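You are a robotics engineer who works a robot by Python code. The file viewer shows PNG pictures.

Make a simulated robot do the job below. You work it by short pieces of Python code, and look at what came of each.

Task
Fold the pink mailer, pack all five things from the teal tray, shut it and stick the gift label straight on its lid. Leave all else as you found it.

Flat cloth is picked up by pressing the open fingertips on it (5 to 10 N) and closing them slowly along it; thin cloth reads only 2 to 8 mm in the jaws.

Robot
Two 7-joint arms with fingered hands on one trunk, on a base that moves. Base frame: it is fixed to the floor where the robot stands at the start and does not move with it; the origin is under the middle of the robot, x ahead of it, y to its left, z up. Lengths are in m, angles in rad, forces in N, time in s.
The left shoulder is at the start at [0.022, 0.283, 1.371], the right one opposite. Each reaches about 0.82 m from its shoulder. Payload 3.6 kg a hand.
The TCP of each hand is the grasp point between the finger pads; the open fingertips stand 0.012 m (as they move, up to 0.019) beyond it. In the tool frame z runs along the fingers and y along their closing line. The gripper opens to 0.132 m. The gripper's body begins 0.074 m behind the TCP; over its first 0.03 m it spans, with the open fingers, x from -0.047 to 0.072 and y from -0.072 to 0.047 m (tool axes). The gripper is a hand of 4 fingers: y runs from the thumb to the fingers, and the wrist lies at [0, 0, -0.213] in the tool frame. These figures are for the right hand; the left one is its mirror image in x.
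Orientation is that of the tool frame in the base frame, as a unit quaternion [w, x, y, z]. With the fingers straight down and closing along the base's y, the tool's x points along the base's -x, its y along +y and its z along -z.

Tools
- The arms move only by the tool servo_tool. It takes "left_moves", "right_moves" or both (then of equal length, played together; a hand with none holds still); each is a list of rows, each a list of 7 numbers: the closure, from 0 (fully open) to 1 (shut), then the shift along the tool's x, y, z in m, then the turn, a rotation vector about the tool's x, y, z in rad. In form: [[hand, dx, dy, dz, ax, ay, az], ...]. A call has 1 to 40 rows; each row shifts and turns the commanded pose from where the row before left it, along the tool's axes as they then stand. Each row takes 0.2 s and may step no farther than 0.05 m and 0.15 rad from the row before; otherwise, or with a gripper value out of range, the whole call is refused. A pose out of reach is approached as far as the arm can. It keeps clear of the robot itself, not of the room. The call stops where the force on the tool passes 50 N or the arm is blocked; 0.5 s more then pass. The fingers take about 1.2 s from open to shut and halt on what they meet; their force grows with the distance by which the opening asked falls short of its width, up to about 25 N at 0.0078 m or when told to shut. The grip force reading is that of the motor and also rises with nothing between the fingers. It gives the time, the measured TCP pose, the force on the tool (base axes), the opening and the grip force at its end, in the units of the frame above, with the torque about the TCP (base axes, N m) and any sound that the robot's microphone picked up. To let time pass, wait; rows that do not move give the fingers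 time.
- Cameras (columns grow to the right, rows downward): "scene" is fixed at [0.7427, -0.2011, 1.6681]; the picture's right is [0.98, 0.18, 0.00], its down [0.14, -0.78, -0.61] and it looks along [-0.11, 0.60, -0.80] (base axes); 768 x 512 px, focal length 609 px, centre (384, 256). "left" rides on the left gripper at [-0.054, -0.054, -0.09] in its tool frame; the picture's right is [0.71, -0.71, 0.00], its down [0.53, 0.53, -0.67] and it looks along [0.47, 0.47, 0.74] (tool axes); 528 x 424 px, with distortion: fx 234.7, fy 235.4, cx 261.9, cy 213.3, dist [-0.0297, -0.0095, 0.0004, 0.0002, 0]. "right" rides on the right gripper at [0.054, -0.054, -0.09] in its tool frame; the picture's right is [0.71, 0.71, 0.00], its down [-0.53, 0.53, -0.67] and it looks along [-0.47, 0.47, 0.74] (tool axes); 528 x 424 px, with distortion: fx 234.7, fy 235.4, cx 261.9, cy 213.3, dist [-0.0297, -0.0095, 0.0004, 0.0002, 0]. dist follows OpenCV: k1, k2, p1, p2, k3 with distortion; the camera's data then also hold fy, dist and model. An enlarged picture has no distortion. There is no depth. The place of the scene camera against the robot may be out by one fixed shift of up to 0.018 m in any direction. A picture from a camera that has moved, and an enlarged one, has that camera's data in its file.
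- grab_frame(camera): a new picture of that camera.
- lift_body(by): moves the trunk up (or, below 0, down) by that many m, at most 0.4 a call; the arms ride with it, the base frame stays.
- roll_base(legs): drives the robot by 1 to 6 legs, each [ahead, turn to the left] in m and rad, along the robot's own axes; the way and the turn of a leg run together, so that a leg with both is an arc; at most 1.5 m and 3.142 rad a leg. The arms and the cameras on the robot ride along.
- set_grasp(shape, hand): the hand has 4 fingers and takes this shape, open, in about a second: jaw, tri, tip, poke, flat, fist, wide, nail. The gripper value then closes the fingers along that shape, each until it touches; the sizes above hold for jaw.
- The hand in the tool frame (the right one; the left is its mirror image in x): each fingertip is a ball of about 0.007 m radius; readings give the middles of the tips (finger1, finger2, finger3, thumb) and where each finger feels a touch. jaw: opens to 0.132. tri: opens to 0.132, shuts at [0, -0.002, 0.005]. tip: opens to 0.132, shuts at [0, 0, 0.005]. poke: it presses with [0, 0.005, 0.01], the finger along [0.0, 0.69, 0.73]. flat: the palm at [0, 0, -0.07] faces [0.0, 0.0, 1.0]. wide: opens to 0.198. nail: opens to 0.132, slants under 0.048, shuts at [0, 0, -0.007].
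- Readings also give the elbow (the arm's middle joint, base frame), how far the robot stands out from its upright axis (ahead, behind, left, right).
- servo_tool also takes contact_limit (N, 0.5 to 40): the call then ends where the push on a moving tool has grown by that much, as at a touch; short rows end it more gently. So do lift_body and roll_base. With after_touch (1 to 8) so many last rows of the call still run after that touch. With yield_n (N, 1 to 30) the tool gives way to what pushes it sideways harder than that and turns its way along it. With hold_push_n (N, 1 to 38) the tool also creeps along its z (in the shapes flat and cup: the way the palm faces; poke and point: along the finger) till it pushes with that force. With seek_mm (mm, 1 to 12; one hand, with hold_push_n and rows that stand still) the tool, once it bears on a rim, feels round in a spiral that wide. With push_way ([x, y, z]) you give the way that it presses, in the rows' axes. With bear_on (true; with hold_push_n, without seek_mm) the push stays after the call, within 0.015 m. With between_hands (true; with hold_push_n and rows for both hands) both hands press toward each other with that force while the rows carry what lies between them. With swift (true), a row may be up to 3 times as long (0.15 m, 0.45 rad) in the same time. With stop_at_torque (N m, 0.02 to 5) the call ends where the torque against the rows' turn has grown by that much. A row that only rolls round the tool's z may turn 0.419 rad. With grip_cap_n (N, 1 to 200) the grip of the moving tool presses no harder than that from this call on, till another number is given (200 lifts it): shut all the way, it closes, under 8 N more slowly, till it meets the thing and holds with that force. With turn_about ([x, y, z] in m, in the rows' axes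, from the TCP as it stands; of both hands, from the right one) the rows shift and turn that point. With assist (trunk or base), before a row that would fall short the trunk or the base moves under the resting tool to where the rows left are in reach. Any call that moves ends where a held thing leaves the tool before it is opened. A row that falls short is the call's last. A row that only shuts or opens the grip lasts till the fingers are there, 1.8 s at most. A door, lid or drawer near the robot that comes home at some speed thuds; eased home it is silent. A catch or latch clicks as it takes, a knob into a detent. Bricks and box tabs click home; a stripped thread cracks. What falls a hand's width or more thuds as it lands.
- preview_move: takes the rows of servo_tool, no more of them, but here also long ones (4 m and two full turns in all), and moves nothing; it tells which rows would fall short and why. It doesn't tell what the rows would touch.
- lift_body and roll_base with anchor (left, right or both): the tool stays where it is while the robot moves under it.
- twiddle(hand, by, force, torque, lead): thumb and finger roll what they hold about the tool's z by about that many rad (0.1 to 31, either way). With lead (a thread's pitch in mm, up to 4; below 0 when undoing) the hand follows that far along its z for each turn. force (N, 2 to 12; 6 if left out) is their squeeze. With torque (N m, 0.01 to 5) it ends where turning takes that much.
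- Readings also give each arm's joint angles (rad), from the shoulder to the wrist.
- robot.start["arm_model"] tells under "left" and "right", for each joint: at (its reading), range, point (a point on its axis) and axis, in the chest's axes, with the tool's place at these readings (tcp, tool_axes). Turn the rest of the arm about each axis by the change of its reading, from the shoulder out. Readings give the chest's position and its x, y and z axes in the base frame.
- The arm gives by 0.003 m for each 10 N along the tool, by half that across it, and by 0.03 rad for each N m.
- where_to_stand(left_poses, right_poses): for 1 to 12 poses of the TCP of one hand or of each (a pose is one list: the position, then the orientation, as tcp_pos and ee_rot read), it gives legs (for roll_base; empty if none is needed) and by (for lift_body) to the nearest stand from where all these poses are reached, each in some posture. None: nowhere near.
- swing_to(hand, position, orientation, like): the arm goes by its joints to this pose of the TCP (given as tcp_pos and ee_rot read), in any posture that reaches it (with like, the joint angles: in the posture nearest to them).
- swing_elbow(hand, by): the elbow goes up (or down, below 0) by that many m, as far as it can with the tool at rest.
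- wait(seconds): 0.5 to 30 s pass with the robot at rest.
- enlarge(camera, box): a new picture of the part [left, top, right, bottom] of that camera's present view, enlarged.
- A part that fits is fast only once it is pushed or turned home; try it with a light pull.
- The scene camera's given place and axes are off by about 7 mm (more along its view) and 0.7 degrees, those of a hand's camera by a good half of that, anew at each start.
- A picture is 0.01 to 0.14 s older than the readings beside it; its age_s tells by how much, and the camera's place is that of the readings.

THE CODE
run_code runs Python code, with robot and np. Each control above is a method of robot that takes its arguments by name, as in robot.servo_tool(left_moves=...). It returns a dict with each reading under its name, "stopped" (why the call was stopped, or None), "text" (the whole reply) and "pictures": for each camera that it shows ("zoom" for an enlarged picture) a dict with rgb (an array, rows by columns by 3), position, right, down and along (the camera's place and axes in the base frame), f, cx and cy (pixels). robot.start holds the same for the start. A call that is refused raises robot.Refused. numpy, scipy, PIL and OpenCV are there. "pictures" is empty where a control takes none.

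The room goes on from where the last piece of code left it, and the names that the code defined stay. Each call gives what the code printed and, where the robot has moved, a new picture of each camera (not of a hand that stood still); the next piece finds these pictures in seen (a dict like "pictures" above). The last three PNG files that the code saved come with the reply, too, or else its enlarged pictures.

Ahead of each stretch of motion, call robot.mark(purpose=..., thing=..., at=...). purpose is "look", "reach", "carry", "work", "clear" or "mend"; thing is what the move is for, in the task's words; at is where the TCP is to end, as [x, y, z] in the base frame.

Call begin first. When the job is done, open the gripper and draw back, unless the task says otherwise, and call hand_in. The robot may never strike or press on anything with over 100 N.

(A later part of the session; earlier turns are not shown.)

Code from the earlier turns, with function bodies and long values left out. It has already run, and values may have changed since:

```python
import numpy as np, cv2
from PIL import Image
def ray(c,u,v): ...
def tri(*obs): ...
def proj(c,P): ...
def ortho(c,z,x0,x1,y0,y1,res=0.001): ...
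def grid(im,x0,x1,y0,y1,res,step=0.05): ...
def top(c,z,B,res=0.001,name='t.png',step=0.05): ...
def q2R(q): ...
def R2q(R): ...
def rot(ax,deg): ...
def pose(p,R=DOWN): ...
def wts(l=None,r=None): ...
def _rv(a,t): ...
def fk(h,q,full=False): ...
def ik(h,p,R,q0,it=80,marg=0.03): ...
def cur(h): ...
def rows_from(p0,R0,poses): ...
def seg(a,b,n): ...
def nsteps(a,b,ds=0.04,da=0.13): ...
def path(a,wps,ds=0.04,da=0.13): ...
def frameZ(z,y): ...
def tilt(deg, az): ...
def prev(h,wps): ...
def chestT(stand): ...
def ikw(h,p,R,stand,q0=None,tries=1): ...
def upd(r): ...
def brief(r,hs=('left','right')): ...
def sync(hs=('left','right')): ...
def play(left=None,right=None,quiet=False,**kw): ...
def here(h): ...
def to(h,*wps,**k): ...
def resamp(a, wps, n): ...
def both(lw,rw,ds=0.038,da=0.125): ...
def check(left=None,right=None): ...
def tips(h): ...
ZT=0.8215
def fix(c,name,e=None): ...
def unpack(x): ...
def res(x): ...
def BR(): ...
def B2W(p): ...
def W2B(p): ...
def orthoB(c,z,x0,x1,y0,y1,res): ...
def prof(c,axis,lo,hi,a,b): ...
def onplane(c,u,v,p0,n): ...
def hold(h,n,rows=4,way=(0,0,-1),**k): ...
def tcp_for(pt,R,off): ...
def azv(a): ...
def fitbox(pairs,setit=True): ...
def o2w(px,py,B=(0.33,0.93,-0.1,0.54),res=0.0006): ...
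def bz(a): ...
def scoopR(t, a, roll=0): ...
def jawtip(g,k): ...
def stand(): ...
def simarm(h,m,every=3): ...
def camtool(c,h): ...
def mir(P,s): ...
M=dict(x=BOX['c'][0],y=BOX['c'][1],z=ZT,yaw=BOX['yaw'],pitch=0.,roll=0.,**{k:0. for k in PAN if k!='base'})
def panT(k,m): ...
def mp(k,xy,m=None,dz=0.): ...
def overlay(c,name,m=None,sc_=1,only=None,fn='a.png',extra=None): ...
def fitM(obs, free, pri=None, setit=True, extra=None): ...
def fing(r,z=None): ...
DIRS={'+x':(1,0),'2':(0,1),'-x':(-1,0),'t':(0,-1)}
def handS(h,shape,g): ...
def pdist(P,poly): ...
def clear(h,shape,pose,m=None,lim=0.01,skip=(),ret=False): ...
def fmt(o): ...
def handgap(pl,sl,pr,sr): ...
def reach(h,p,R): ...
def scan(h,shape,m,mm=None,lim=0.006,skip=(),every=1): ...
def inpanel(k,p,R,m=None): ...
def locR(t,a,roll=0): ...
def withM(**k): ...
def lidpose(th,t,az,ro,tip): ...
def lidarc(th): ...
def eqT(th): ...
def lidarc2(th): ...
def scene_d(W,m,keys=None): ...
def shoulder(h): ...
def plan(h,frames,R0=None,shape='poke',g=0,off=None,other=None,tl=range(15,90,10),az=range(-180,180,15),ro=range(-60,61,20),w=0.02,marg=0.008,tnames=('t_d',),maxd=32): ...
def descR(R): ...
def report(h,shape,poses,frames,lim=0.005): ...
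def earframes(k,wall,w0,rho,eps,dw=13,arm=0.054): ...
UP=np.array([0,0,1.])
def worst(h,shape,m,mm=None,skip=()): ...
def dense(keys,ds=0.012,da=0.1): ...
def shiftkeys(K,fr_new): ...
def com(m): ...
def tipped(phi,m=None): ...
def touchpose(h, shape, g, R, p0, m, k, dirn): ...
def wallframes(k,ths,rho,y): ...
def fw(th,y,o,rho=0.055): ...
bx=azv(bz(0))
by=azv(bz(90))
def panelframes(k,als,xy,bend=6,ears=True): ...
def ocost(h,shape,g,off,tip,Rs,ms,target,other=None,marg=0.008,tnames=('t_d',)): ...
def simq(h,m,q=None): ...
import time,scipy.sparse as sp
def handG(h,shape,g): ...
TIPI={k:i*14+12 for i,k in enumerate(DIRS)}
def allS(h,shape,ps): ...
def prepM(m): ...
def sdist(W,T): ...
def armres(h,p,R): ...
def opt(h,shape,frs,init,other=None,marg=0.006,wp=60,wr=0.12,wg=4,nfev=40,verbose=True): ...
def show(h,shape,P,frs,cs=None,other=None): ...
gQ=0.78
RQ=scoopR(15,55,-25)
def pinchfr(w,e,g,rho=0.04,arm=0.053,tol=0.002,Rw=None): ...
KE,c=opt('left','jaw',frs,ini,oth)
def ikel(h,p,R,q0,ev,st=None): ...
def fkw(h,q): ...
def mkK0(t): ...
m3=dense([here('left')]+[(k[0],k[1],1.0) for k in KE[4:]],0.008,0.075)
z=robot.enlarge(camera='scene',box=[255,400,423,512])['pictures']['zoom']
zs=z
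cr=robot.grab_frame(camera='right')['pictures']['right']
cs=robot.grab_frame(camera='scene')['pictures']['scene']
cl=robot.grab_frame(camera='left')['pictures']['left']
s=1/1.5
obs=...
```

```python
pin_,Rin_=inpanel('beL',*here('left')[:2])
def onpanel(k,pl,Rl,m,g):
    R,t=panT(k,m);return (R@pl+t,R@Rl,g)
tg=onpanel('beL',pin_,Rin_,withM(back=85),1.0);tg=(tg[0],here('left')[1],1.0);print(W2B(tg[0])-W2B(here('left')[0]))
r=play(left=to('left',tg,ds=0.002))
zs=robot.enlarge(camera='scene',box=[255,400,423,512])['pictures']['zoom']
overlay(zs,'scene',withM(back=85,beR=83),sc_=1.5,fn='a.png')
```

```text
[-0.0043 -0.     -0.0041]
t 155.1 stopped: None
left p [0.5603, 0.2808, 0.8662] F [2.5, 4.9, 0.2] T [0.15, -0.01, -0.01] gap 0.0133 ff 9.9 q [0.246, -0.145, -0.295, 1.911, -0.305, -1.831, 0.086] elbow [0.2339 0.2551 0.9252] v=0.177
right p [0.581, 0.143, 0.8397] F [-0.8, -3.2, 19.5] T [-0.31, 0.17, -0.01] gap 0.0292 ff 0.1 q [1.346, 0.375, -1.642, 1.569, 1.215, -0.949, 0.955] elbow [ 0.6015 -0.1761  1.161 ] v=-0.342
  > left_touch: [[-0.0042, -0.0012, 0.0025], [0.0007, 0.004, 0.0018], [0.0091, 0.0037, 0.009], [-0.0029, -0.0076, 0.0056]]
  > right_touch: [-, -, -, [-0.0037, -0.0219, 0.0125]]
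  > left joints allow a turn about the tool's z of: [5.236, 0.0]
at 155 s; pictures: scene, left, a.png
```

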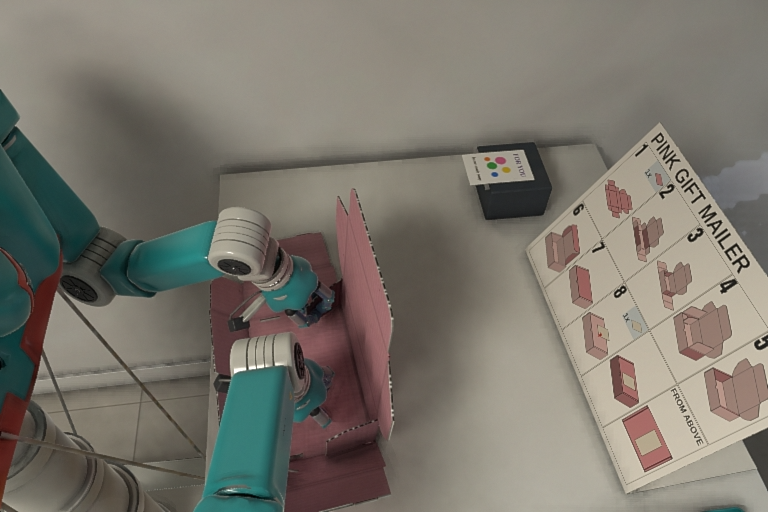

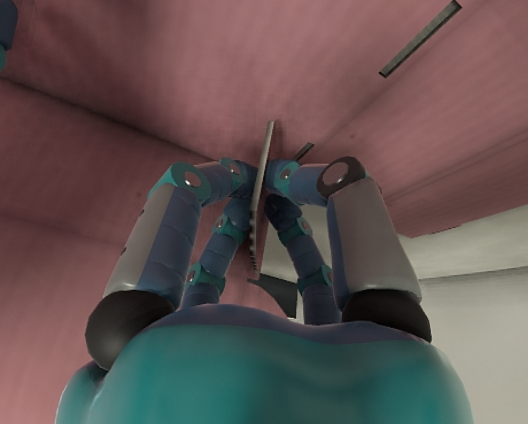

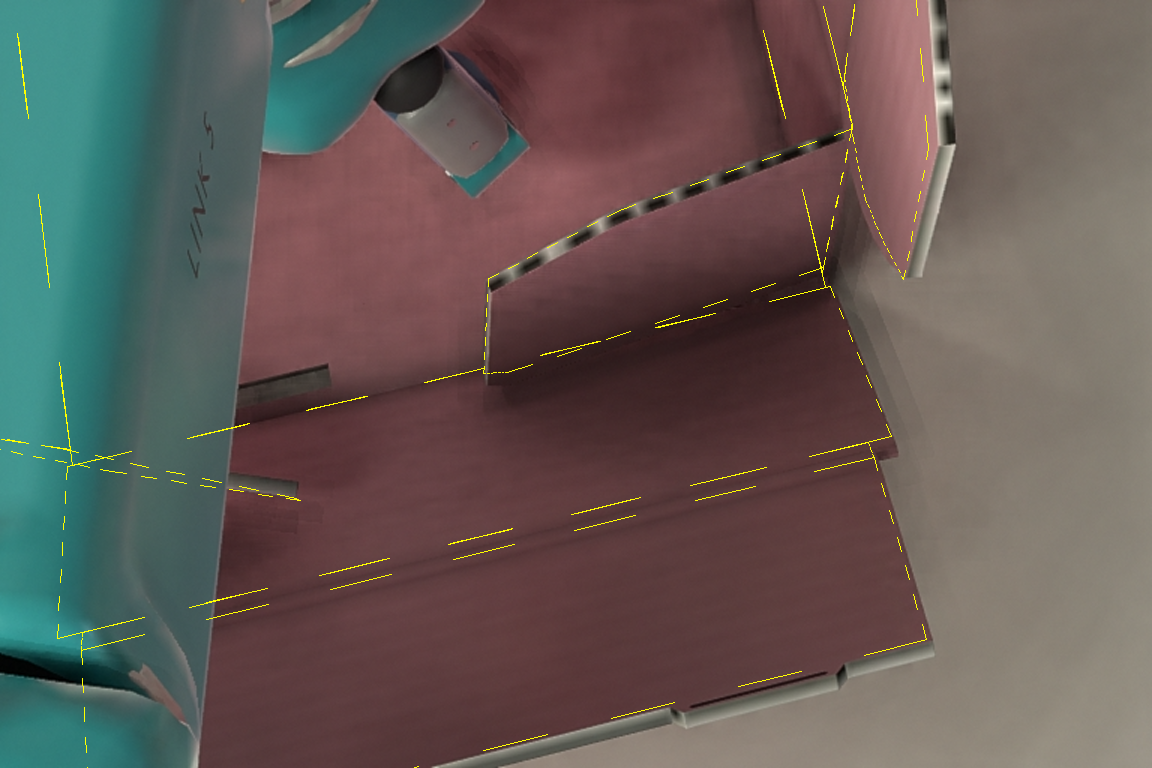

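```python
M.update(back=85,beR=82.5,oR=45.5,lid=0)
m90=withM(back=90.5,beR=88)
tg=onpanel('beL',pin_,Rin_,m90,1.0);RLh=here('left')[1]
pL=touchpose('left','jaw',0.9,RLh,tg[0],m90,'base',-UP);print(W2B(tg[0]),W2B(pL))
print(fmt(clear('left','jaw',(pL,RLh,0.9),withM(back=90.5,beR=88,front=88),0.025)),handgap((pL,RLh,0.9),'jaw',(cur('right')[0],RQ,gQ),'jaw'),reach('left',pL,RLh))
print('cam',W2B(allS('left','jaw',(pL,RLh,0.9))[0][-3]))
for k in DIRS: print(k,np.round(W2B(allS('right','jaw',here('right'))[0][TIPI[k]]),3))
```

```text
[0.0279 0.0886 0.0384] [0.0279 0.0886 0.0174]
cam/front:-6 +x_d/beL:-2 t_d/beL:-2 t_d/base:-0 t_d/table:2 -x_d/base:3 -x_d/beL:3 2_d/beL:3 -x_d/table:5 +x_d/base:7 +x_d/table:10 2_d/base:10 2_m/beL:10 +x_m/beL:11 2_d/table:12 -x_m/beL:12 t_m/beL:13 t_m/base:13 2_p/beL:13 +x_d/oL:15 t_m/table:15 2_m/back:16 2_m/lid:18 -x_m/base:19 2_p/back:19 2_p/lid:19 t_d/oL:19 -x_m/table:21 +x_p/beL:21 2_d/back:21 t_m/oL:23 -x_p/beL:24 (np.float64(0.05), '-x_p', '+x_m') q[ 0.18 -0.14 -0.31  1.87 -0.3  -1.75  0.11] e0.0000 elbow z0.922 v0.180
cam [-0.0792  0.0455  0.0843]
+x [-0.015 -0.026  0.015]
2 [ 0.015 -0.035  0.018]
-x [ 0.006 -0.065  0.01 ]
t [-0.024 -0.055  0.007]
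at 155 s; pictures: none, as the robot has not moved
```

```python
RL2=scoopR(12,20,165-20-180)
c0=B2W([0.0279,0.0886,0.0384])+RLh[:,2]*0.005
pL2=touchpose('left','jaw',0.9,RL2,c0-RL2[:,2]*0.005,m90,'base',-UP);print(W2B(pL2),descR(RLh),descR(RL2))
print(fmt(clear('left','jaw',(pL2,RL2,0.9),withM(back=90.5,beR=88,front=88),0.014)),handgap((pL2,RL2,0.9),'jaw',(cur('right')[0],RQ,gQ),'jaw'),reach('left',pL2,RL2))
m4=to('left',(tg[0],RLh,1.0),(pL2+[0,0,0.002],RL2,1.0),ds=0.004,da=0.04)
if check(left=m4):
    robot.mark(purpose='work',thing='pink mailer: hold the back wall upright and pin the floor',at=[float(x) for x in pL2])
    r=play(left=m4)
    zs=robot.enlarge(camera='scene',box=[255,400,423,512])['pictures']['zoom']
    overlay(zs,'scene',withM(back=90.5,beR=87),sc_=1.5,fn='a.png')
    overlay(robot.grab_frame(camera='left')['pictures']['left'],'left',m90,sc_=2,fn='b.png')
```

```text
[0.0288 0.0885 0.0151] (22, 7, -24) (12, 20, -35)
t_d/beL:-2 +x_d/beL:-1 t_d/base:-0 -x_d/base:1 t_d/table:2 -x_d/table:3 2_d/beL:3 -x_d/beL:3 +x_d/base:4 2_d/base:5 +x_d/table:7 2_m/back:7 2_d/table:7 2_p/back:8 +x_m/beL:9 t_m/beL:10 2_p/lid:10 2_m/beL:13 +x_d/oL:13 -x_m/beL:14 (np.float64(0.045), 'cam', '+x_p') q[ 0.3  -0.18 -0.21  1.74 -0.26 -1.9   0.1 ] e0.0000 elbow z0.935 v0.166
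PREVIEW: every row is in reach
t 157.2 stopped: None
left p [0.5564, 0.2779, 0.8485] F [0.9, 2.8, 15.7] T [-0.05, 0.01, 0.05] gap 0.0149 ff 10.2 q [0.337, -0.136, -0.246, 1.772, -0.209, -1.944, 0.15] elbow [0.2606 0.2663 0.9393] v=0.180
right p [0.5812, 0.1417, 0.8394] F [-0.1, -2.9, 20.0] T [-0.33, 0.15, 0.01] gap 0.0291 ff 0.0 q [1.344, 0.375, -1.644, 1.567, 1.21, -0.948, 0.956] elbow [ 0.6015 -0.1761  1.161 ] v=-0.342
  > left_touch: [[-0.0046, -0.0027, 0.0024], [0.0008, 0.0042, 0.0021], [0.0071, 0.0023, 0.0056], [-0.003, -0.0061, 0.0021]]
  > right_touch: [-, -, -, [-0.0047, -0.0204, 0.0123]]
  > left joints allow a turn about the tool's z of: [4.363, 0.0]
at 157 s; pictures: scene, left, a.png, b.png
```

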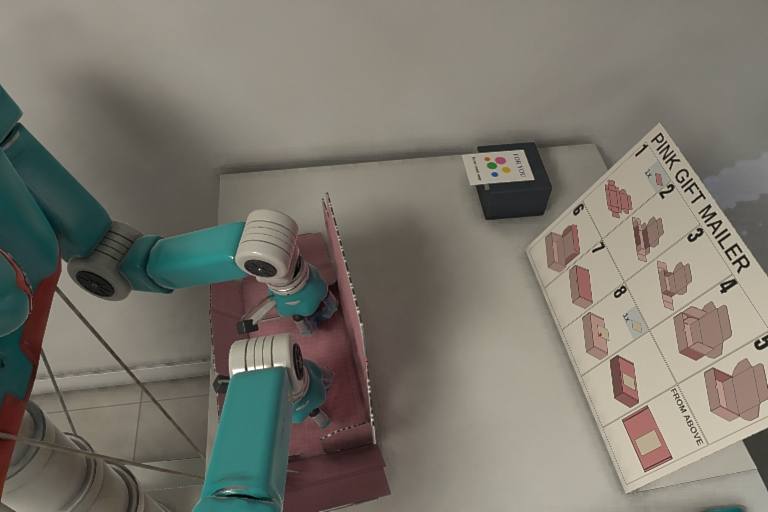

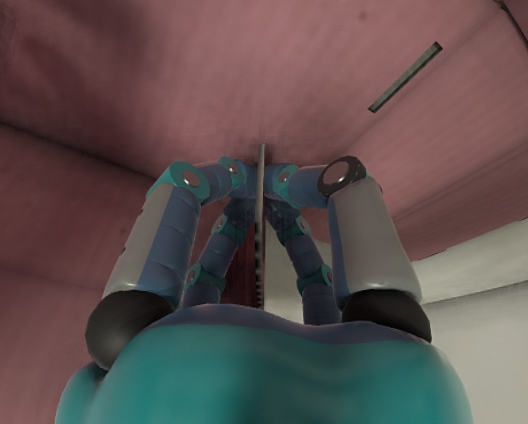

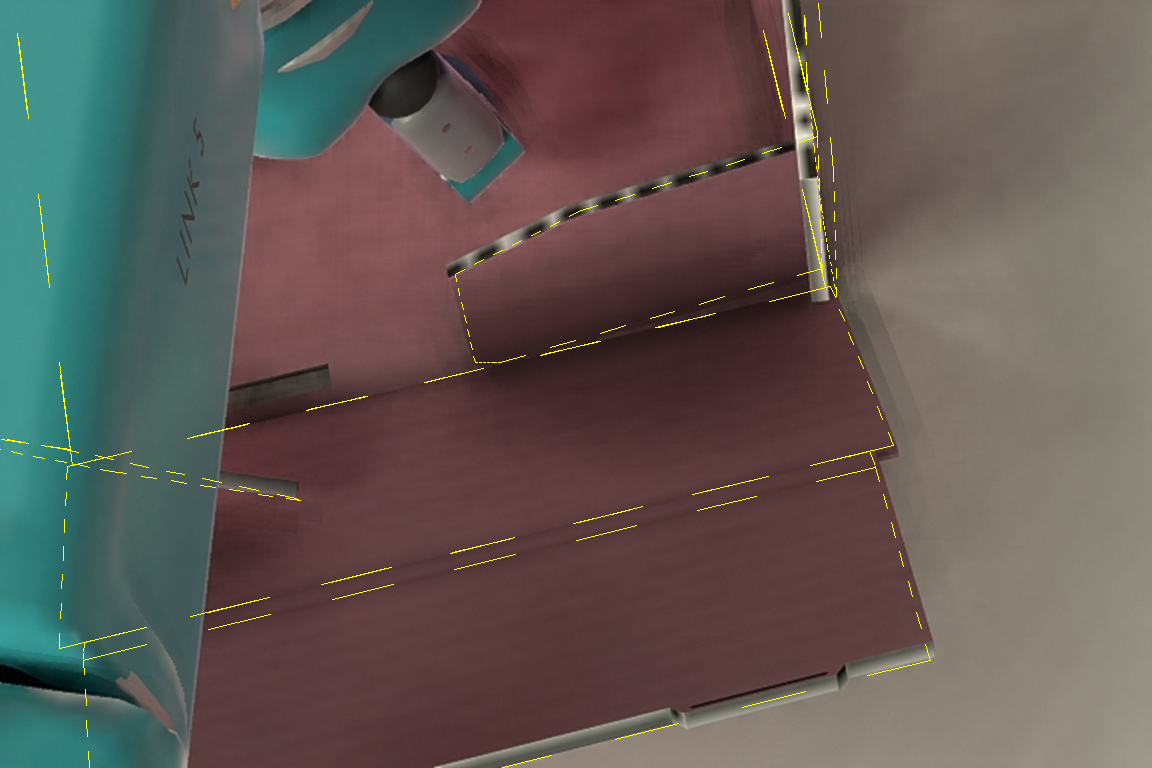

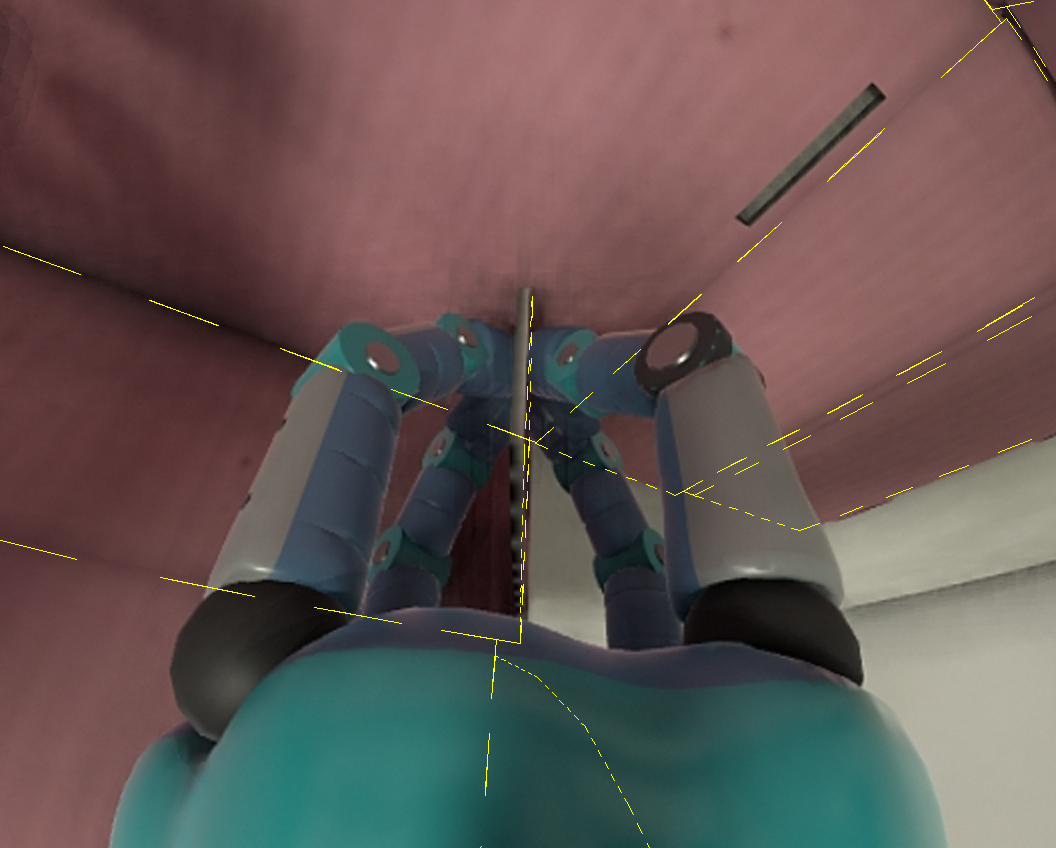

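```python
obs=[(zs,'scene',447*s,266*s,'beR',(0.131,-0.189)),(zs,'scene',898*s,452*s,'oR',(0.0775,-0.1934)),(zs,'scene',933*s,642*s,'iR',(0.07,-0.2707)),(zs,'scene',329*s,364*s,'base',(-0.025,-0.1115)),
 (zs,'scene',811*s,301*s,'flR',(0.2155,-0.1735)),(zs,'scene',802*s,178*s,'flR',(0.27,-0.1735))]
fitM(obs,['back','beR','oR','lid'])
M.update(beL=120)
othL=('left','jaw',(cur('left')[0]-[0,0,0.008],cur('left')[1],0.9))
def rollfr(sd,al,be,w,F=None,O=None,d=(0.035,0.06),fg=('2','+x','-x'),back=90,ez=None):
    I_,F_,O_=fg;sy=1 if sd=='L' else -1
    fe=max(M['fe'+sd],min(al+12,90)) if ez is None else ez
    m=withM(**{'o'+sd:al,'b'+sd:be/2,'i'+sd:be/2,'front':w,'fe'+sd:fe,'be'+sd:max(M['be'+sd],min(al+12,90)),'back':back})
    ys=sorted([sy*(0.2+d[0]),sy*(0.2+d[1])])
    t=[(I_,'i'+sd,-1,(-0.058,ys[0]),(0.03,ys[1]))];ok={I_:['i'+sd]}
    if F is not None: t.append((F_,'front',-1,(-0.139,-0.105),(-0.113,0.105),F));ok[F_]=['front']
    if O is not None:
        ys=sorted([sy*0.155,sy*0.186]);t.append((O_,'o'+sd,-1,(-0.065,ys[0]),(0.05,ys[1]),O));ok[O_]=['o'+sd]
    for k in DIRS:
        if k not in fg: ok[k]=['o'+sd,'front'] if be>60 else []
    return dict(m=m,touch=t,ok=ok,marg=0.005)
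SEQ=[(46,0,51.5,None,None),(64,2,51.5,None,None),(80,4,51.5,None,None),(90,12,51.5,None,None),(90,32,51.5,(0,0.012),None),(90,50,62,(0,0),None),(90,66,77,(0,0),None),(90,86,86,(0,0),(0,0.02)),
     (90,108,87,(0,0),(0,0.003)),(89,130,87,(0,0.003),(0,0)),(88,152,86,(0,0.01),(0,0)),(89,174,86,(0,0.02),(0,0))]
frR=[rollfr('R',*q,d=(0.035,0.06) if q[1]<100 else (0.028,0.06)) for q in SEQ]
ini=[]
for f,q in zip(frR,SEQ):
    be=q[1];t=np.interp(be,[0,50,90,130,174],[65,60,45,25,12]);g=np.interp(be,[0,50,90,130,174],[0.2,0.15,0.35,0.55,0.85]);R=scoopR(t,45,0)
    ini.append((tcp_for(mp('iR',(-0.04,-0.245),f['m'],-0.0106),R,jawtip(g,'2')),R,g))
t0=time.time();KR,c=opt('right','jaw',frR,ini,othL,nfev=30);print(c,time.time()-t0)
```

```text
{'back': 92.0, 'beR': 89.1, 'oR': 46.3, 'lid': 0.0} res mm [-0.3  0.1 -1.2 -2.4 -1.   1.  -1.2 -0.4  0.6  0.1 -0.2  0.2]
0 c0.4 (70, 51, -3) [-0.071 -0.238  0.055] g0.48  2@iR(-58,-260,-11) | 2_d/iR:-2 2_m/iR:4 (np.float64(0.23), 'cam', '+x_d')
1 c0.0 (63, 48, 4) [-0.074 -0.208  0.061] g0.27  2@iR(-57,-245,-11) | 2_d/iR:0 t_d/table:3 (np.float64(0.196), 'cam', '+x_d')
2 c0.0 (57, 44, 11) [-0.076 -0.184  0.064] g0.14  2@iR(-58,-238,-11) | 2_d/iR:-0 t_d/table:3 (np.float64(0.164), 'cam', '2_d')
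3 c0.0 (53, 40, 18) [-0.078 -0.167  0.065] g0.05  2@iR(-58,-235,-11) | 2_d/iR:0 +x_d/front:3 t_d/table:3 +x_d/feR:4 (np.float64(0.139), 'cam', '2_d')
4 c0.0 (53, 35, 20) [-0.076 -0.154  0.065] g0.04  2@iR(-54,-236,-11) +x@front(-139,-105,-11) | +x_d/front:-0 2_d/iR:-0 +x_d/feR:3 t_d/table:3 (np.float64(0.125), 'cam', '2_d')
5 c0.0 (50, 36, 18) [-0.069 -0.139  0.065] g0.13  2@iR(-46,-235,-11) +x@front(-135,-95,-11) | +x_d/front:-0 2_d/iR:0 (np.float64(0.114), 'cam', '2_d')
6 c0.0 (47, 37, 16) [-0.06  -0.126  0.066] g0.26  2@iR(-37,-235,-11) +x@front(-131,-87,-11) | +x_d/front:-0 2_d/iR:-0 (np.float64(0.107), 'cam', '2_d')
7 c0.0 (44, 39, 13) [-0.056 -0.114  0.061] g0.38  2@iR(-34,-235,-11) +x@front(-128,-80,-11) -x@oR(-17,-186,-24) | +x_d/front:-0 2_d/iR:-0 (np.float64(0.101), 'cam', '2_d')
8 c0.0 (40, 42, 10) [-0.061 -0.11   0.056] g0.51  2@iR(-41,-230,-11) +x@front(-125,-83,-11) -x@oR(-28,-177,-14) | +x_d/front:0 2_d/iR:0 -x_d/oR:3 t_d/oR:3 (np.float64(0.1), 'cam', '2_d')
9 c0.0 (37, 45, 7) [-0.065 -0.112  0.05 ] g0.59  2@iR(-47,-228,-11) +x@front(-121,-88,-11) -x@oR(-36,-169,-11) | -x_d/oR:-0 2_d/iR:-0 +x_d/front:1 t_d/oR:1 (np.float64(0.104), 'cam', '2_d')
10 c0.0 (34, 49, 3) [-0.069 -0.115  0.043] g0.66  2@iR(-52,-228,-11) +x@front(-116,-94,-11) -x@oR(-43,-161,-11) | -x_d/oR:0 2_d/iR:0 +x_d/front:1 t_d/oR:3 (np.float64(0.111), 'cam', '2_m')
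11 c0.1 (31, 53, -2) [-0.072 -0.119  0.039] g0.76  2@iR(-58,-228,-11) +x@front(-113,-102,-11) -x@oR(-52,-155,-11) | +x_d/front:0 -x_d/oR:0 2_d/iR:0 t_d/oR:3 2_m/iR:3 -x_d/feR:4 (np.float64(0.117), 'cam', '2_m')
18.033455808180335 14.699801921844482
at 157 s; pictures: none, as the robot has not moved
```

```python
SEQ=[(46,0,51.5,None,None),(64,2,51.5,None,None),(80,4,51.5,None,None),(90,12,51.5,None,None),(90,30,51.5,None,None),(90,46,53,(0,0.004),None),(90,58,66,(0,0),None),(90,70,79,(0,0),None),(90,88,86,(0,0),(0,0.02)),
     (90,108,87,(0,0),(0,0.003)),(89,130,87,(0,0.002),(0,0)),(88,152,86,(0,0.006),(0,0)),(89,174,86,(0,0.01),(0,0))]
def mkroll(sd,SEQ,fg=('2','+x','-x'),back=90):
    fr=[]
    for q in SEQ:
        dmin=np.interp(q[1],[0,12,30,46,88,130],[0.054,0.054,0.05,0.042,0.038,0.033]);f=rollfr(sd,*q,d=(dmin,0.06),fg=fg,back=back)
        f['touch']=[t if t[1]!='front' else (t[0],t[1],t[2],(-0.138,-0.100),(-0.113,0.1),t[5]) for t in f['touch']]
        f['touch']=[t if t[1][0]!='i' else (t[0],t[1],t[2],(-0.053,t[3][1]),t[4]) for t in f['touch']]
        f['fn']=lambda ps,W,f:[max(ZT+0.014-W[:,2].min(),0)*800,max(0.04-ps[2],0)*200]
        fr.append(f)
    return fr
frR=mkroll('R',SEQ)
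ini=KR[:5]+[KR[5],seg(KR[5],KR[6],2)[0]]+KR[6:]
KR2,c=opt('right','jaw',frR,ini,othL,nfev=30);print(c)
```

```text
0 c0.1 (71, 56, -6) [-0.066 -0.236  0.056] g0.52  2@iR(-53,-258,-11) | 2_d/iR:-2 2_m/iR:4 (np.float64(0.23), 'cam', '+x_d')
1 c0.0 (66, 54, -1) [-0.068 -0.208  0.069] g0.29  2@iR(-52,-254,-11) | 2_d/iR:0 (np.float64(0.196), 'cam', '+x_d')
2 c0.0 (60, 52, 4) [-0.07  -0.182  0.077] g0.12  2@iR(-51,-254,-11) | 2_d/iR:-0 (np.float64(0.168), 'cam', '2_d')
3 c0.0 (54, 50, 9) [-0.073 -0.16   0.08 ] g0.04  2@iR(-52,-254,-11) | 2_d/iR:0 (np.float64(0.138), 'cam', '2_d')
4 c0.0 (50, 47, 13) [-0.075 -0.147  0.08 ] g0.04  2@iR(-53,-252,-11) | 2_d/iR:0 +x_d/front:3 (np.float64(0.12), 'cam', '2_d')
5 c0.1 (51, 37, 23) [-0.072 -0.144  0.068] g0.04  2@iR(-53,-242,-11) +x@front(-138,-100,-11) | +x_d/front:-0 2_d/iR:-0 +x_m/front:3 (np.float64(0.111), 'cam', '2_d')
6 c0.0 (47, 38, 20) [-0.064 -0.133  0.068] g0.14  2@iR(-42,-241,-11) +x@front(-135,-92,-11) | 2_d/iR:0 +x_d/front:0 (np.float64(0.105), 'cam', '2_d')
7 c0.0 (43, 39, 16) [-0.057 -0.122  0.068] g0.25  2@iR(-33,-240,-11) +x@front(-133,-85,-11) | 2_d/iR:-0 +x_d/front:0 (np.float64(0.102), 'cam', '2_d')
8 c0.0 (39, 41, 12) [-0.054 -0.113  0.063] g0.36  2@iR(-30,-238,-11) +x@front(-130,-80,-11) -x@oR(-13,-186,-23) | +x_d/front:-0 2_d/iR:-0 (np.float64(0.098), 'cam', '2_d')
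9 c0.0 (33, 44, 9) [-0.058 -0.109  0.057] g0.47  2@iR(-35,-236,-11) +x@front(-126,-80,-11) -x@oR(-23,-177,-14) | 2_d/iR:-0 +x_d/front:0 -x_d/oR:3 (np.float64(0.096), 'cam', '2_d')
10 c0.0 (28, 47, 4) [-0.063 -0.11   0.05 ] g0.57  2@iR(-41,-233,-11) +x@front(-122,-85,-11) -x@oR(-33,-168,-11) | 2_d/iR:-0 -x_d/oR:0 +x_d/front:0 t_d/oR:3 (np.float64(0.1), 'cam', '2_m')
11 c0.0 (23, 52, -2) [-0.068 -0.113  0.044] g0.65  2@iR(-48,-233,-11) +x@front(-117,-92,-11) -x@oR(-43,-160,-11) | -x_d/oR:-0 2_d/iR:-0 +x_d/front:0 (np.float64(0.106), 'cam', '2_m')
12 c6.4 (19, 59, -12) [-0.072 -0.117  0.039] g0.76  2@iR(-56,-233,-11) +x@front(-114,-100,-10) -x@oR(-54,-154,-11) | +x_d/front:-0 -x_d/oR:1 2_d/iR:1 (np.float64(0.112), 'cam', '2_m')
27.507308378399422
at 157 s; pictures: none, as the robot has not moved
```

```python
pm=cur('left')[0];tgL=pm+0.002*bx+[0,0,0.0023]
robot.mark(purpose='work',thing='pink mailer: lean the back wall so the lid flap clears the right panel',at=[float(x) for x in tgL])
r=play(left=to('left',(tgL,RL2,1.0),ds=0.004))
zs=robot.enlarge(camera='scene',box=[255,400,423,512])['pictures']['zoom']
overlay(zs,'scene',withM(back=86.5,beR=85),sc_=1.5,fn='a.png')
k0=KR2[0];nI=panT('iR',M)[0][:,2]
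preR=(k0[0]-0.018*nI,k0[1],k0[2])
pr=here('right')
wR=[(pr[0]+[0,0,0.075],RQ,0.78),(B2W([-0.03,-0.08,0.145]),scoopR(25,55,-20),0.75),(B2W([-0.07,-0.21,0.15]),scoopR(52,56,-10),0.65),(B2W([-0.085,-0.262,0.10]),scoopR(66,56,-6),0.55),preR]
mR=to('right',*wR,ds=0.035,da=0.12);print(len(mR));scan('right','jaw',mR,withM(back=87),lim=0.015)
print(min(handgap(here('left'),'jaw',b,'jaw')[0] for b in mR))
simarm('right',mR+dense([preR]+KR2),4);check(right=mR)
```

```text
t 158.3 stopped: None
left p [0.5581, 0.2788, 0.8511] F [0.0, 1.6, 1.8] T [-0.02, 0.01, -0.02] gap 0.0148 ff 7.4 q [0.351, -0.136, -0.239, 1.77, -0.204, -1.965, 0.145] elbow [0.2646 0.2654 0.9379] v=0.178
right p [0.5815, 0.1421, 0.8398] F [-0.7, -2.1, 20.1] T [-0.35, 0.17, 0.02] gap 0.0291 ff 0.1 q [1.346, 0.375, -1.642, 1.569, 1.211, -0.949, 0.956] elbow [ 0.6015 -0.1761  1.161 ] v=-0.342
  > left_touch: [[-0.0035, -0.0019, 0.0016], [0.0012, 0.0037, 0.0027], [0.0069, 0.0029, 0.0042], [-0.0026, -0.0057, 0.002]]
  > right_touch: [-, -, -, [-0.0041, -0.0212, 0.0118]]
  > left joints allow a turn about the tool's z of: [4.363, 0.0]
15
9 t_d/iR:11
10 t_d/iR:12
13 2_d/iR:8
14 t_d/table:-4 t_m/table:-4 t_p/table:3 cam/table:13
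0.036
0 [ 1.37  0.4  -1.62  1.61  1.24 -0.98  0.96] e0.0000 elbow u0.527 v-0.346 z1.176
4 [ 1.46  0.71 -1.53  2.03  1.2  -0.95  0.99] e0.0000 elbow u0.517 v-0.427 z1.236
8 [ 1.17  1.23 -1.54  2.33  0.77 -0.48  0.84] e0.0001 elbow u0.412 v-0.573 z1.223
12 [ 0.57  1.38 -1.29  2.13  0.39  0.14  0.69] e0.0000 elbow u0.310 v-0.621 z1.168
16 [ 0.46  1.17 -1.22  1.94  0.36  0.21  0.6 ] e0.0002 elbow u0.316 v-0.598 z1.102
20 [ 0.52  1.14 -1.21  2.12  0.34 -0.14  0.57] e0.0000 elbow u0.331 v-0.591 z1.102
24 [ 0.63  1.04 -1.25  2.26  0.33 -0.56  0.55] e0.0000 elbow u0.367 v-0.568 z1.093
28 [ 0.6   0.88 -1.27  2.29  0.11 -0.9   0.56] e0.0000 elbow u0.375 v-0.537 z1.055
32 [ 0.73  0.78 -1.26  2.22  0.36 -1.02  0.57] e0.0000 elbow u0.414 v-0.506 z1.061
36 [ 0.87  0.69 -1.27  2.1   0.72 -1.16  0.56] e0.0000 elbow u0.450 v-0.471 z1.076
39 [ 0.91  0.66 -1.27  2.01  0.94 -1.24  0.55] e0.0000 elbow u0.461 v-0.459 z1.083
PREVIEW: every row is in reach
at 158 s; pictures: scene, left, a.png
```

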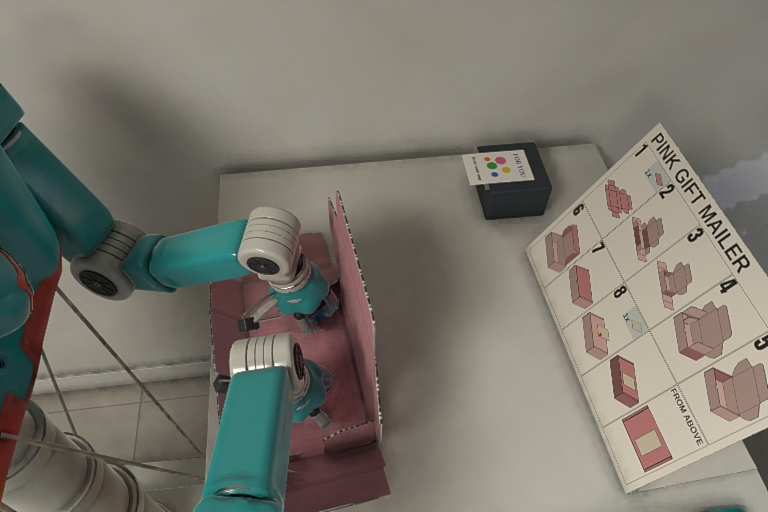

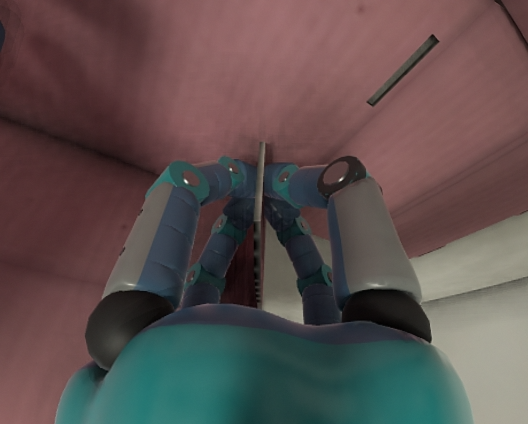

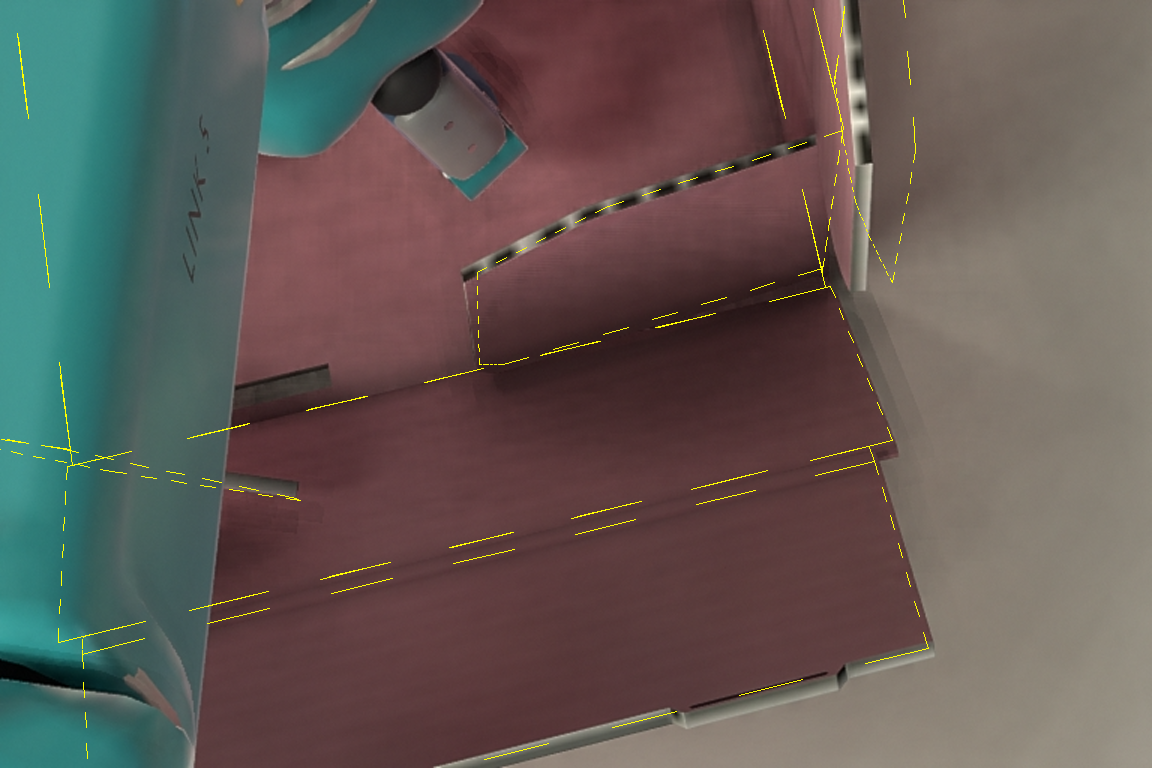

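```python
preR=(k0[0]-0.024*by+[0,0,0.004],k0[1],k0[2]+0.02)
wR=[(pr[0]+[0,0,0.075],RQ,0.78),(B2W([-0.03,-0.08,0.15]),scoopR(25,55,-20),0.75),(B2W([-0.07,-0.22,0.16]),scoopR(52,56,-10),0.68),(B2W([-0.08,-0.27,0.11]),scoopR(66,56,-6),0.58),preR]
mR=to('right',*wR,ds=0.035,da=0.12);print(len(mR));scan('right','jaw',mR,withM(back=87),lim=0.012)
tgL=here('left')[0]+0.0012*bx+[0,0,0.0027]
mL=to('left',(tgL,RL2,1.0),ds=0.002)
if check(left=mL,right=mR):
    robot.mark(purpose='reach',thing='pink mailer: right side panel',at=[float(x) for x in preR[0]])
    r=play(left=mL,right=mR);print(W2B(cur('right')[0])-W2B(preR[0]));sync(('right',))
    zs=robot.enlarge(camera='scene',box=[255,400,423,512])['pictures']['zoom']
    overlay(zs,'scene',withM(back=86.5,beR=85),sc_=1.5,fn='a.png')
    overlay(robot.grab_frame(camera='right')['pictures']['right'],'right',withM(back=86.5,beR=85),sc_=2,fn='b.png')
```

```text
16
PREVIEW: every row is in reach
t 162.0 stopped: None
left p [0.5594, 0.2804, 0.8548] F [-0.1, -0.1, 0.2] T [0.02, 0.04, -0.01] gap 0.014 ff 6.7 q [0.361, -0.115, -0.251, 1.768, -0.176, -1.972, 0.166] elbow [0.2684 0.2744 0.9399] v=0.186
right p [0.6122, -0.0802, 0.873] F [-0.1, -0.5, -0.4] T [-0.04, 0.04, 0.02] gap 0.0585 ff 0.1 q [0.545, 1.229, -1.342, 1.897, 0.538, 0.332, 0.452] elbow [ 0.4855 -0.4849  1.1221] v=-0.604
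  > left_touch: [[-0.0039, -0.0014, 0.0018], [0.0021, 0.0042, 0.002], [0.007, 0.003, 0.0041], [-0.0031, -0.0057, 0.0028]]
  > left joints allow a turn about the tool's z of: [4.363, 0.0]
  > right joints allow a turn about the tool's z of: [3.142, -4.887]
[ 0.0002 -0.0012 -0.009 ]
at 162 s; pictures: scene, right, a.png, b.png
```

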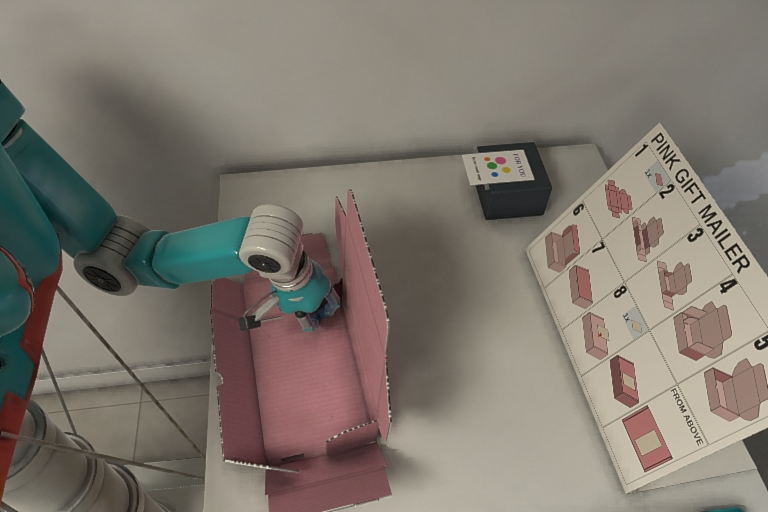

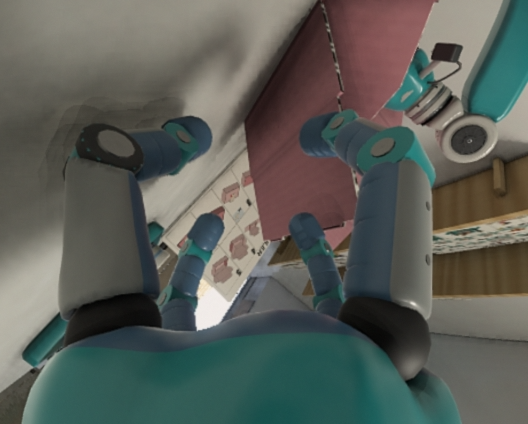

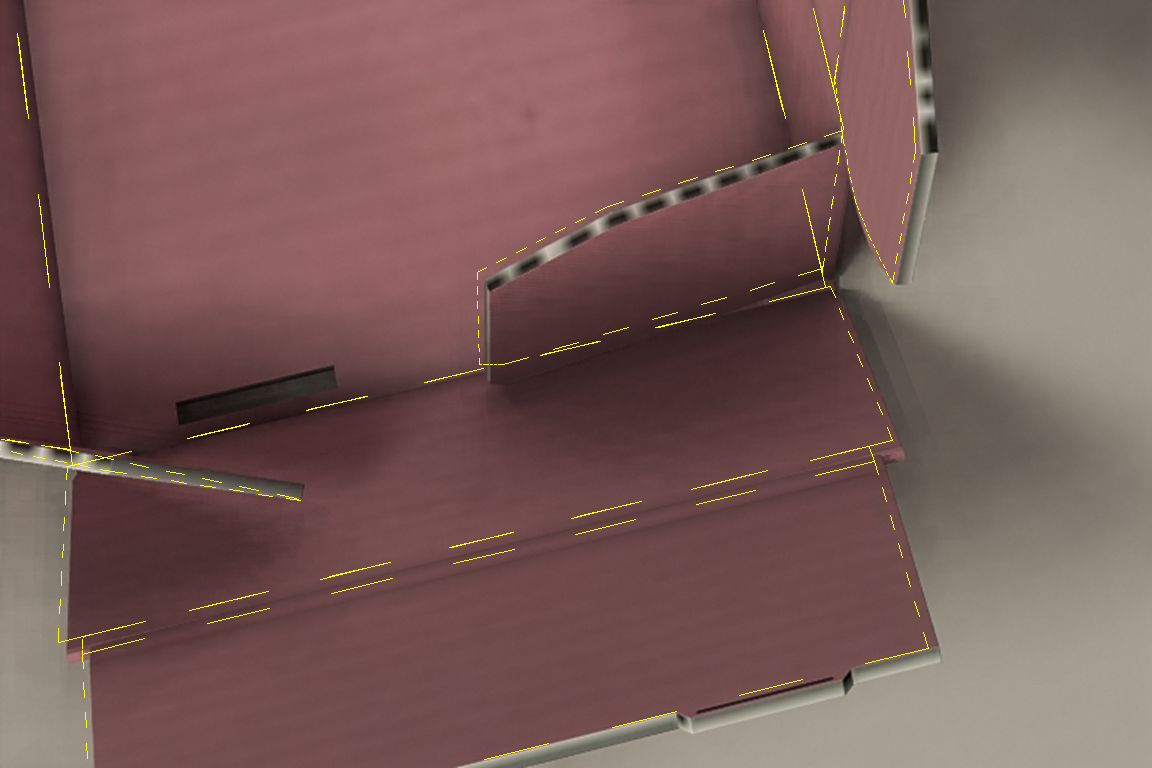

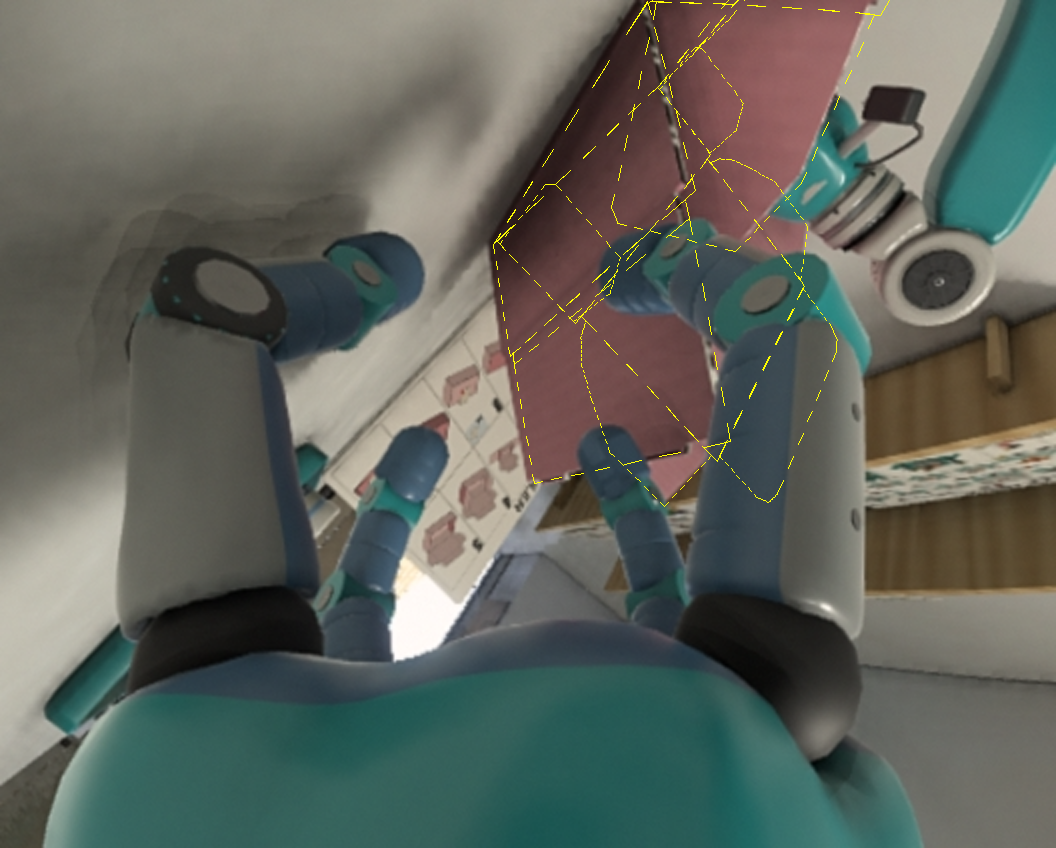

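```python
cl=robot.grab_frame(camera='left')['pictures']['left'];cs=robot.grab_frame(camera='scene')['pictures']['scene']
obs=[(zs,'scene',486*s,283*s,'beR',(0.131,-0.189)),(zs,'scene',904*s,452*s,'oR',(0.0775,-0.1934)),(zs,'scene',940*s,646*s,'iR',(0.07,-0.2707)),(zs,'scene',334*s,366*s,'base',(-0.025,-0.1115)),(zs,'scene',176*s,403*s,'base',(-0.056,-0.1115)),
 (zs,'scene',68*s,650*s,'oR',(-0.0775,-0.1934)),(zs,'scene',897*s,283*s,'flR',(0.2155,-0.1735)),(zs,'scene',920*s,153*s,'flR',(0.27,-0.1735)),(zs,'scene',840*s,135*s,'beR',(0.147,-0.117))]
Mold=dict(M);Image.fromarray(cv2.resize(cl['rgb'],None,fx=2,fy=2)).save('c.png')
overlay(cl,'left',withM(back=86.5),sc_=2,fn='a.png')
```

```text
at 162 s; pictures: c.png, a.png
```

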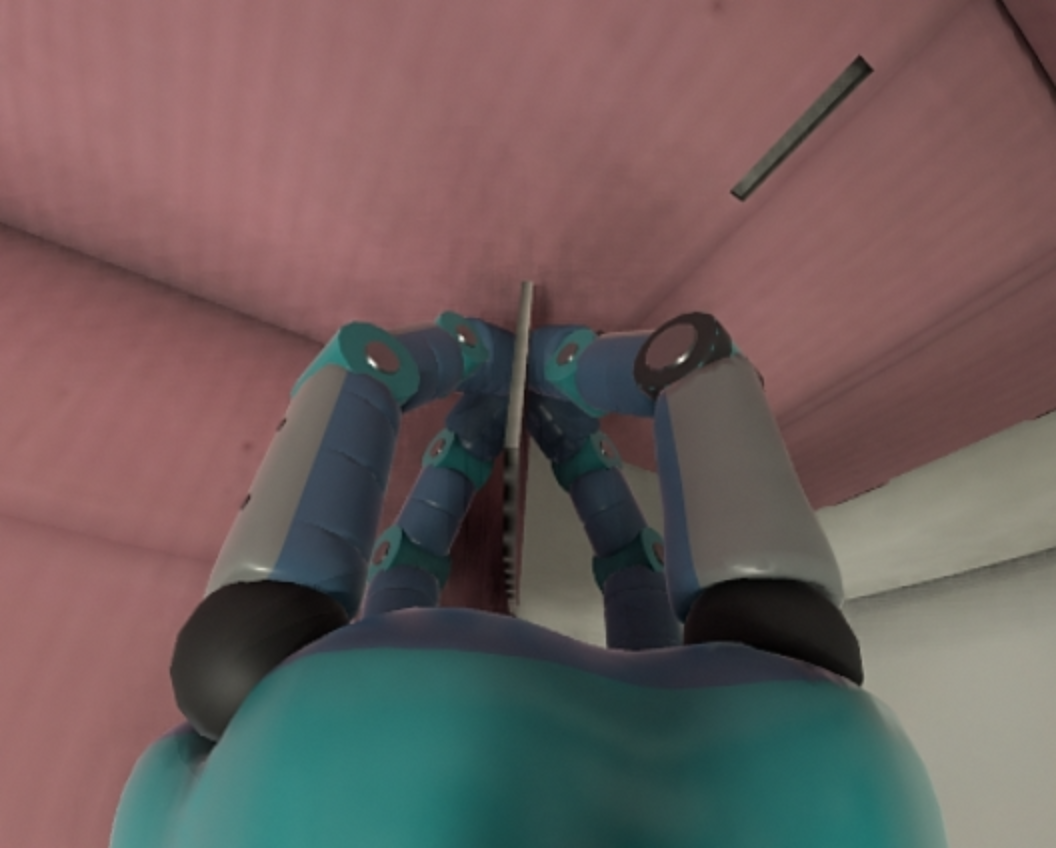

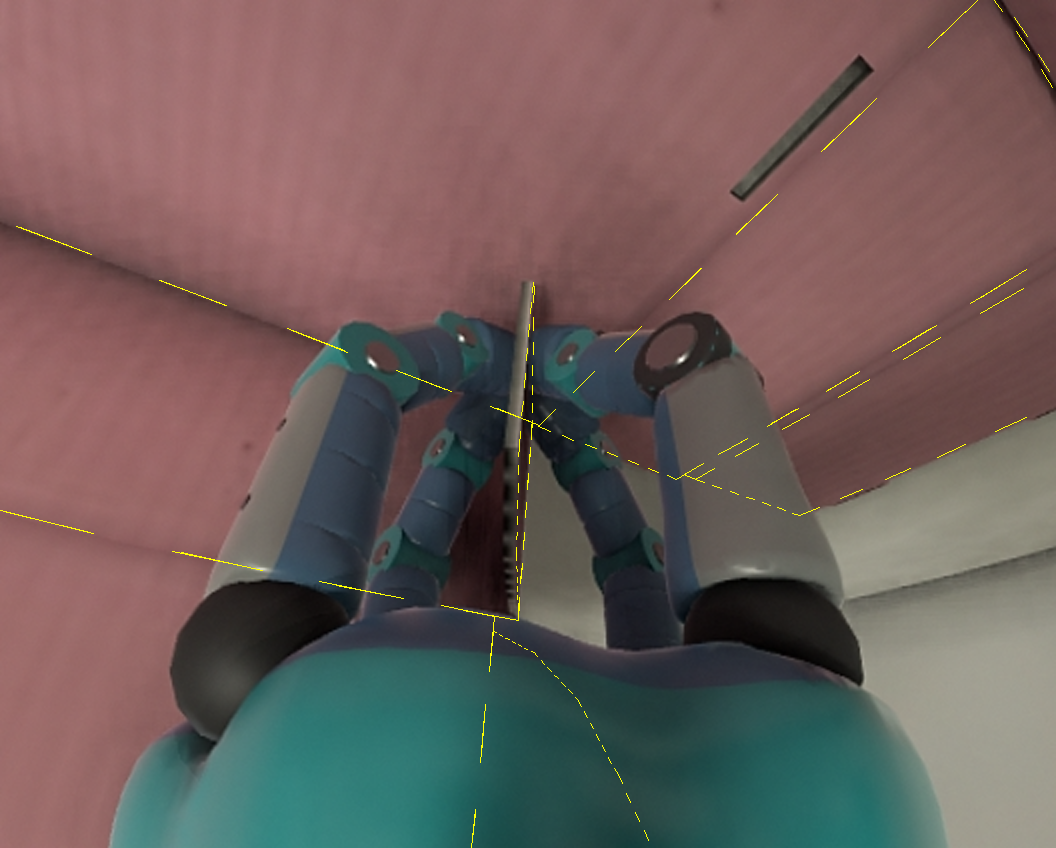

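```python
obs+=[(cl,'left',737/2,196/2,'base',(-0.025,0.114)),(cl,'left',866/2,62/2,'base',(-0.056,0.114))]
fitM(obs,['x','y','yaw','back','beR','oR','lid'])
def moved(P,m0,m1=None):
    R0,t0=panT('base',m0);R1,t1=panT('base',m1 or M);D=R1@R0.T
    return [(D@(p-t0)+t1,D@R,g) for p,R,g in P]
KR2=moved(KR2,Mold);Mold=dict(M)
m=dense([here('right')]+KR2[:3],0.008,0.06);print(len(m))
if check(right=m):
    robot.mark(purpose='work',thing='pink mailer: raise the right side wall',at=[float(x) for x in KR2[2][0]])
    r=play(right=m)
    zs=robot.enlarge(camera='scene',box=[255,400,423,512])['pictures']['zoom']
    mm=withM(oR=80,bR=2,iR=2,feR=85,beR=87)
    overlay(zs,'scene',mm,sc_=1.5,fn='a.png')
    overlay(robot.grab_frame(camera='right')['pictures']['right'],'right',mm,sc_=2,fn='b.png')
```

```text
{'x': 0.5672, 'y': 0.1842, 'yaw': 24.5, 'back': 87.6, 'beR': 84.2, 'oR': 46.3, 'lid': -1.2} res mm [-0.8  0.2 -0.3 -2.   0.2  0.7 -0.6  0.2  0.3  0.2  0.2 -0.1 -0.1  0.3  0.1  0.1  0.8 -0.4  0.4 -0.5 -0.6  0.4]
12
PREVIEW: every row is in reach
t 164.9 stopped: None
left p [0.5594, 0.2803, 0.8547] F [-0.1, 0.4, 1.5] T [0.02, 0.02, -0.03] gap 0.0144 ff 7.1 q [0.361, -0.115, -0.253, 1.768, -0.176, -1.972, 0.168] elbow [0.2684 0.2744 0.9399] v=0.186
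right p [0.5809, -0.0104, 0.8967] F [0.2, -1.2, -0.9] T [-0.01, 0.01, 0.02] gap 0.1143 ff 0.0 q [0.51, 1.093, -1.141, 2.176, 0.496, -0.323, 0.372] elbow [ 0.4895 -0.4632  1.0905] v=-0.584
  > left_touch: [[-0.0043, -0.0024, 0.0027], [0.0019, 0.0053, 0.0023], [0.0055, 0.0032, 0.0041], [-0.0036, -0.0062, 0.0032]]
  > right_touch: [-, [0.0039, 0.0751, 0.0103], -, -]
  > right joints allow a turn about the tool's z of: [4.014, -5.411]
at 165 s; pictures: scene, right, a.png, b.png
```

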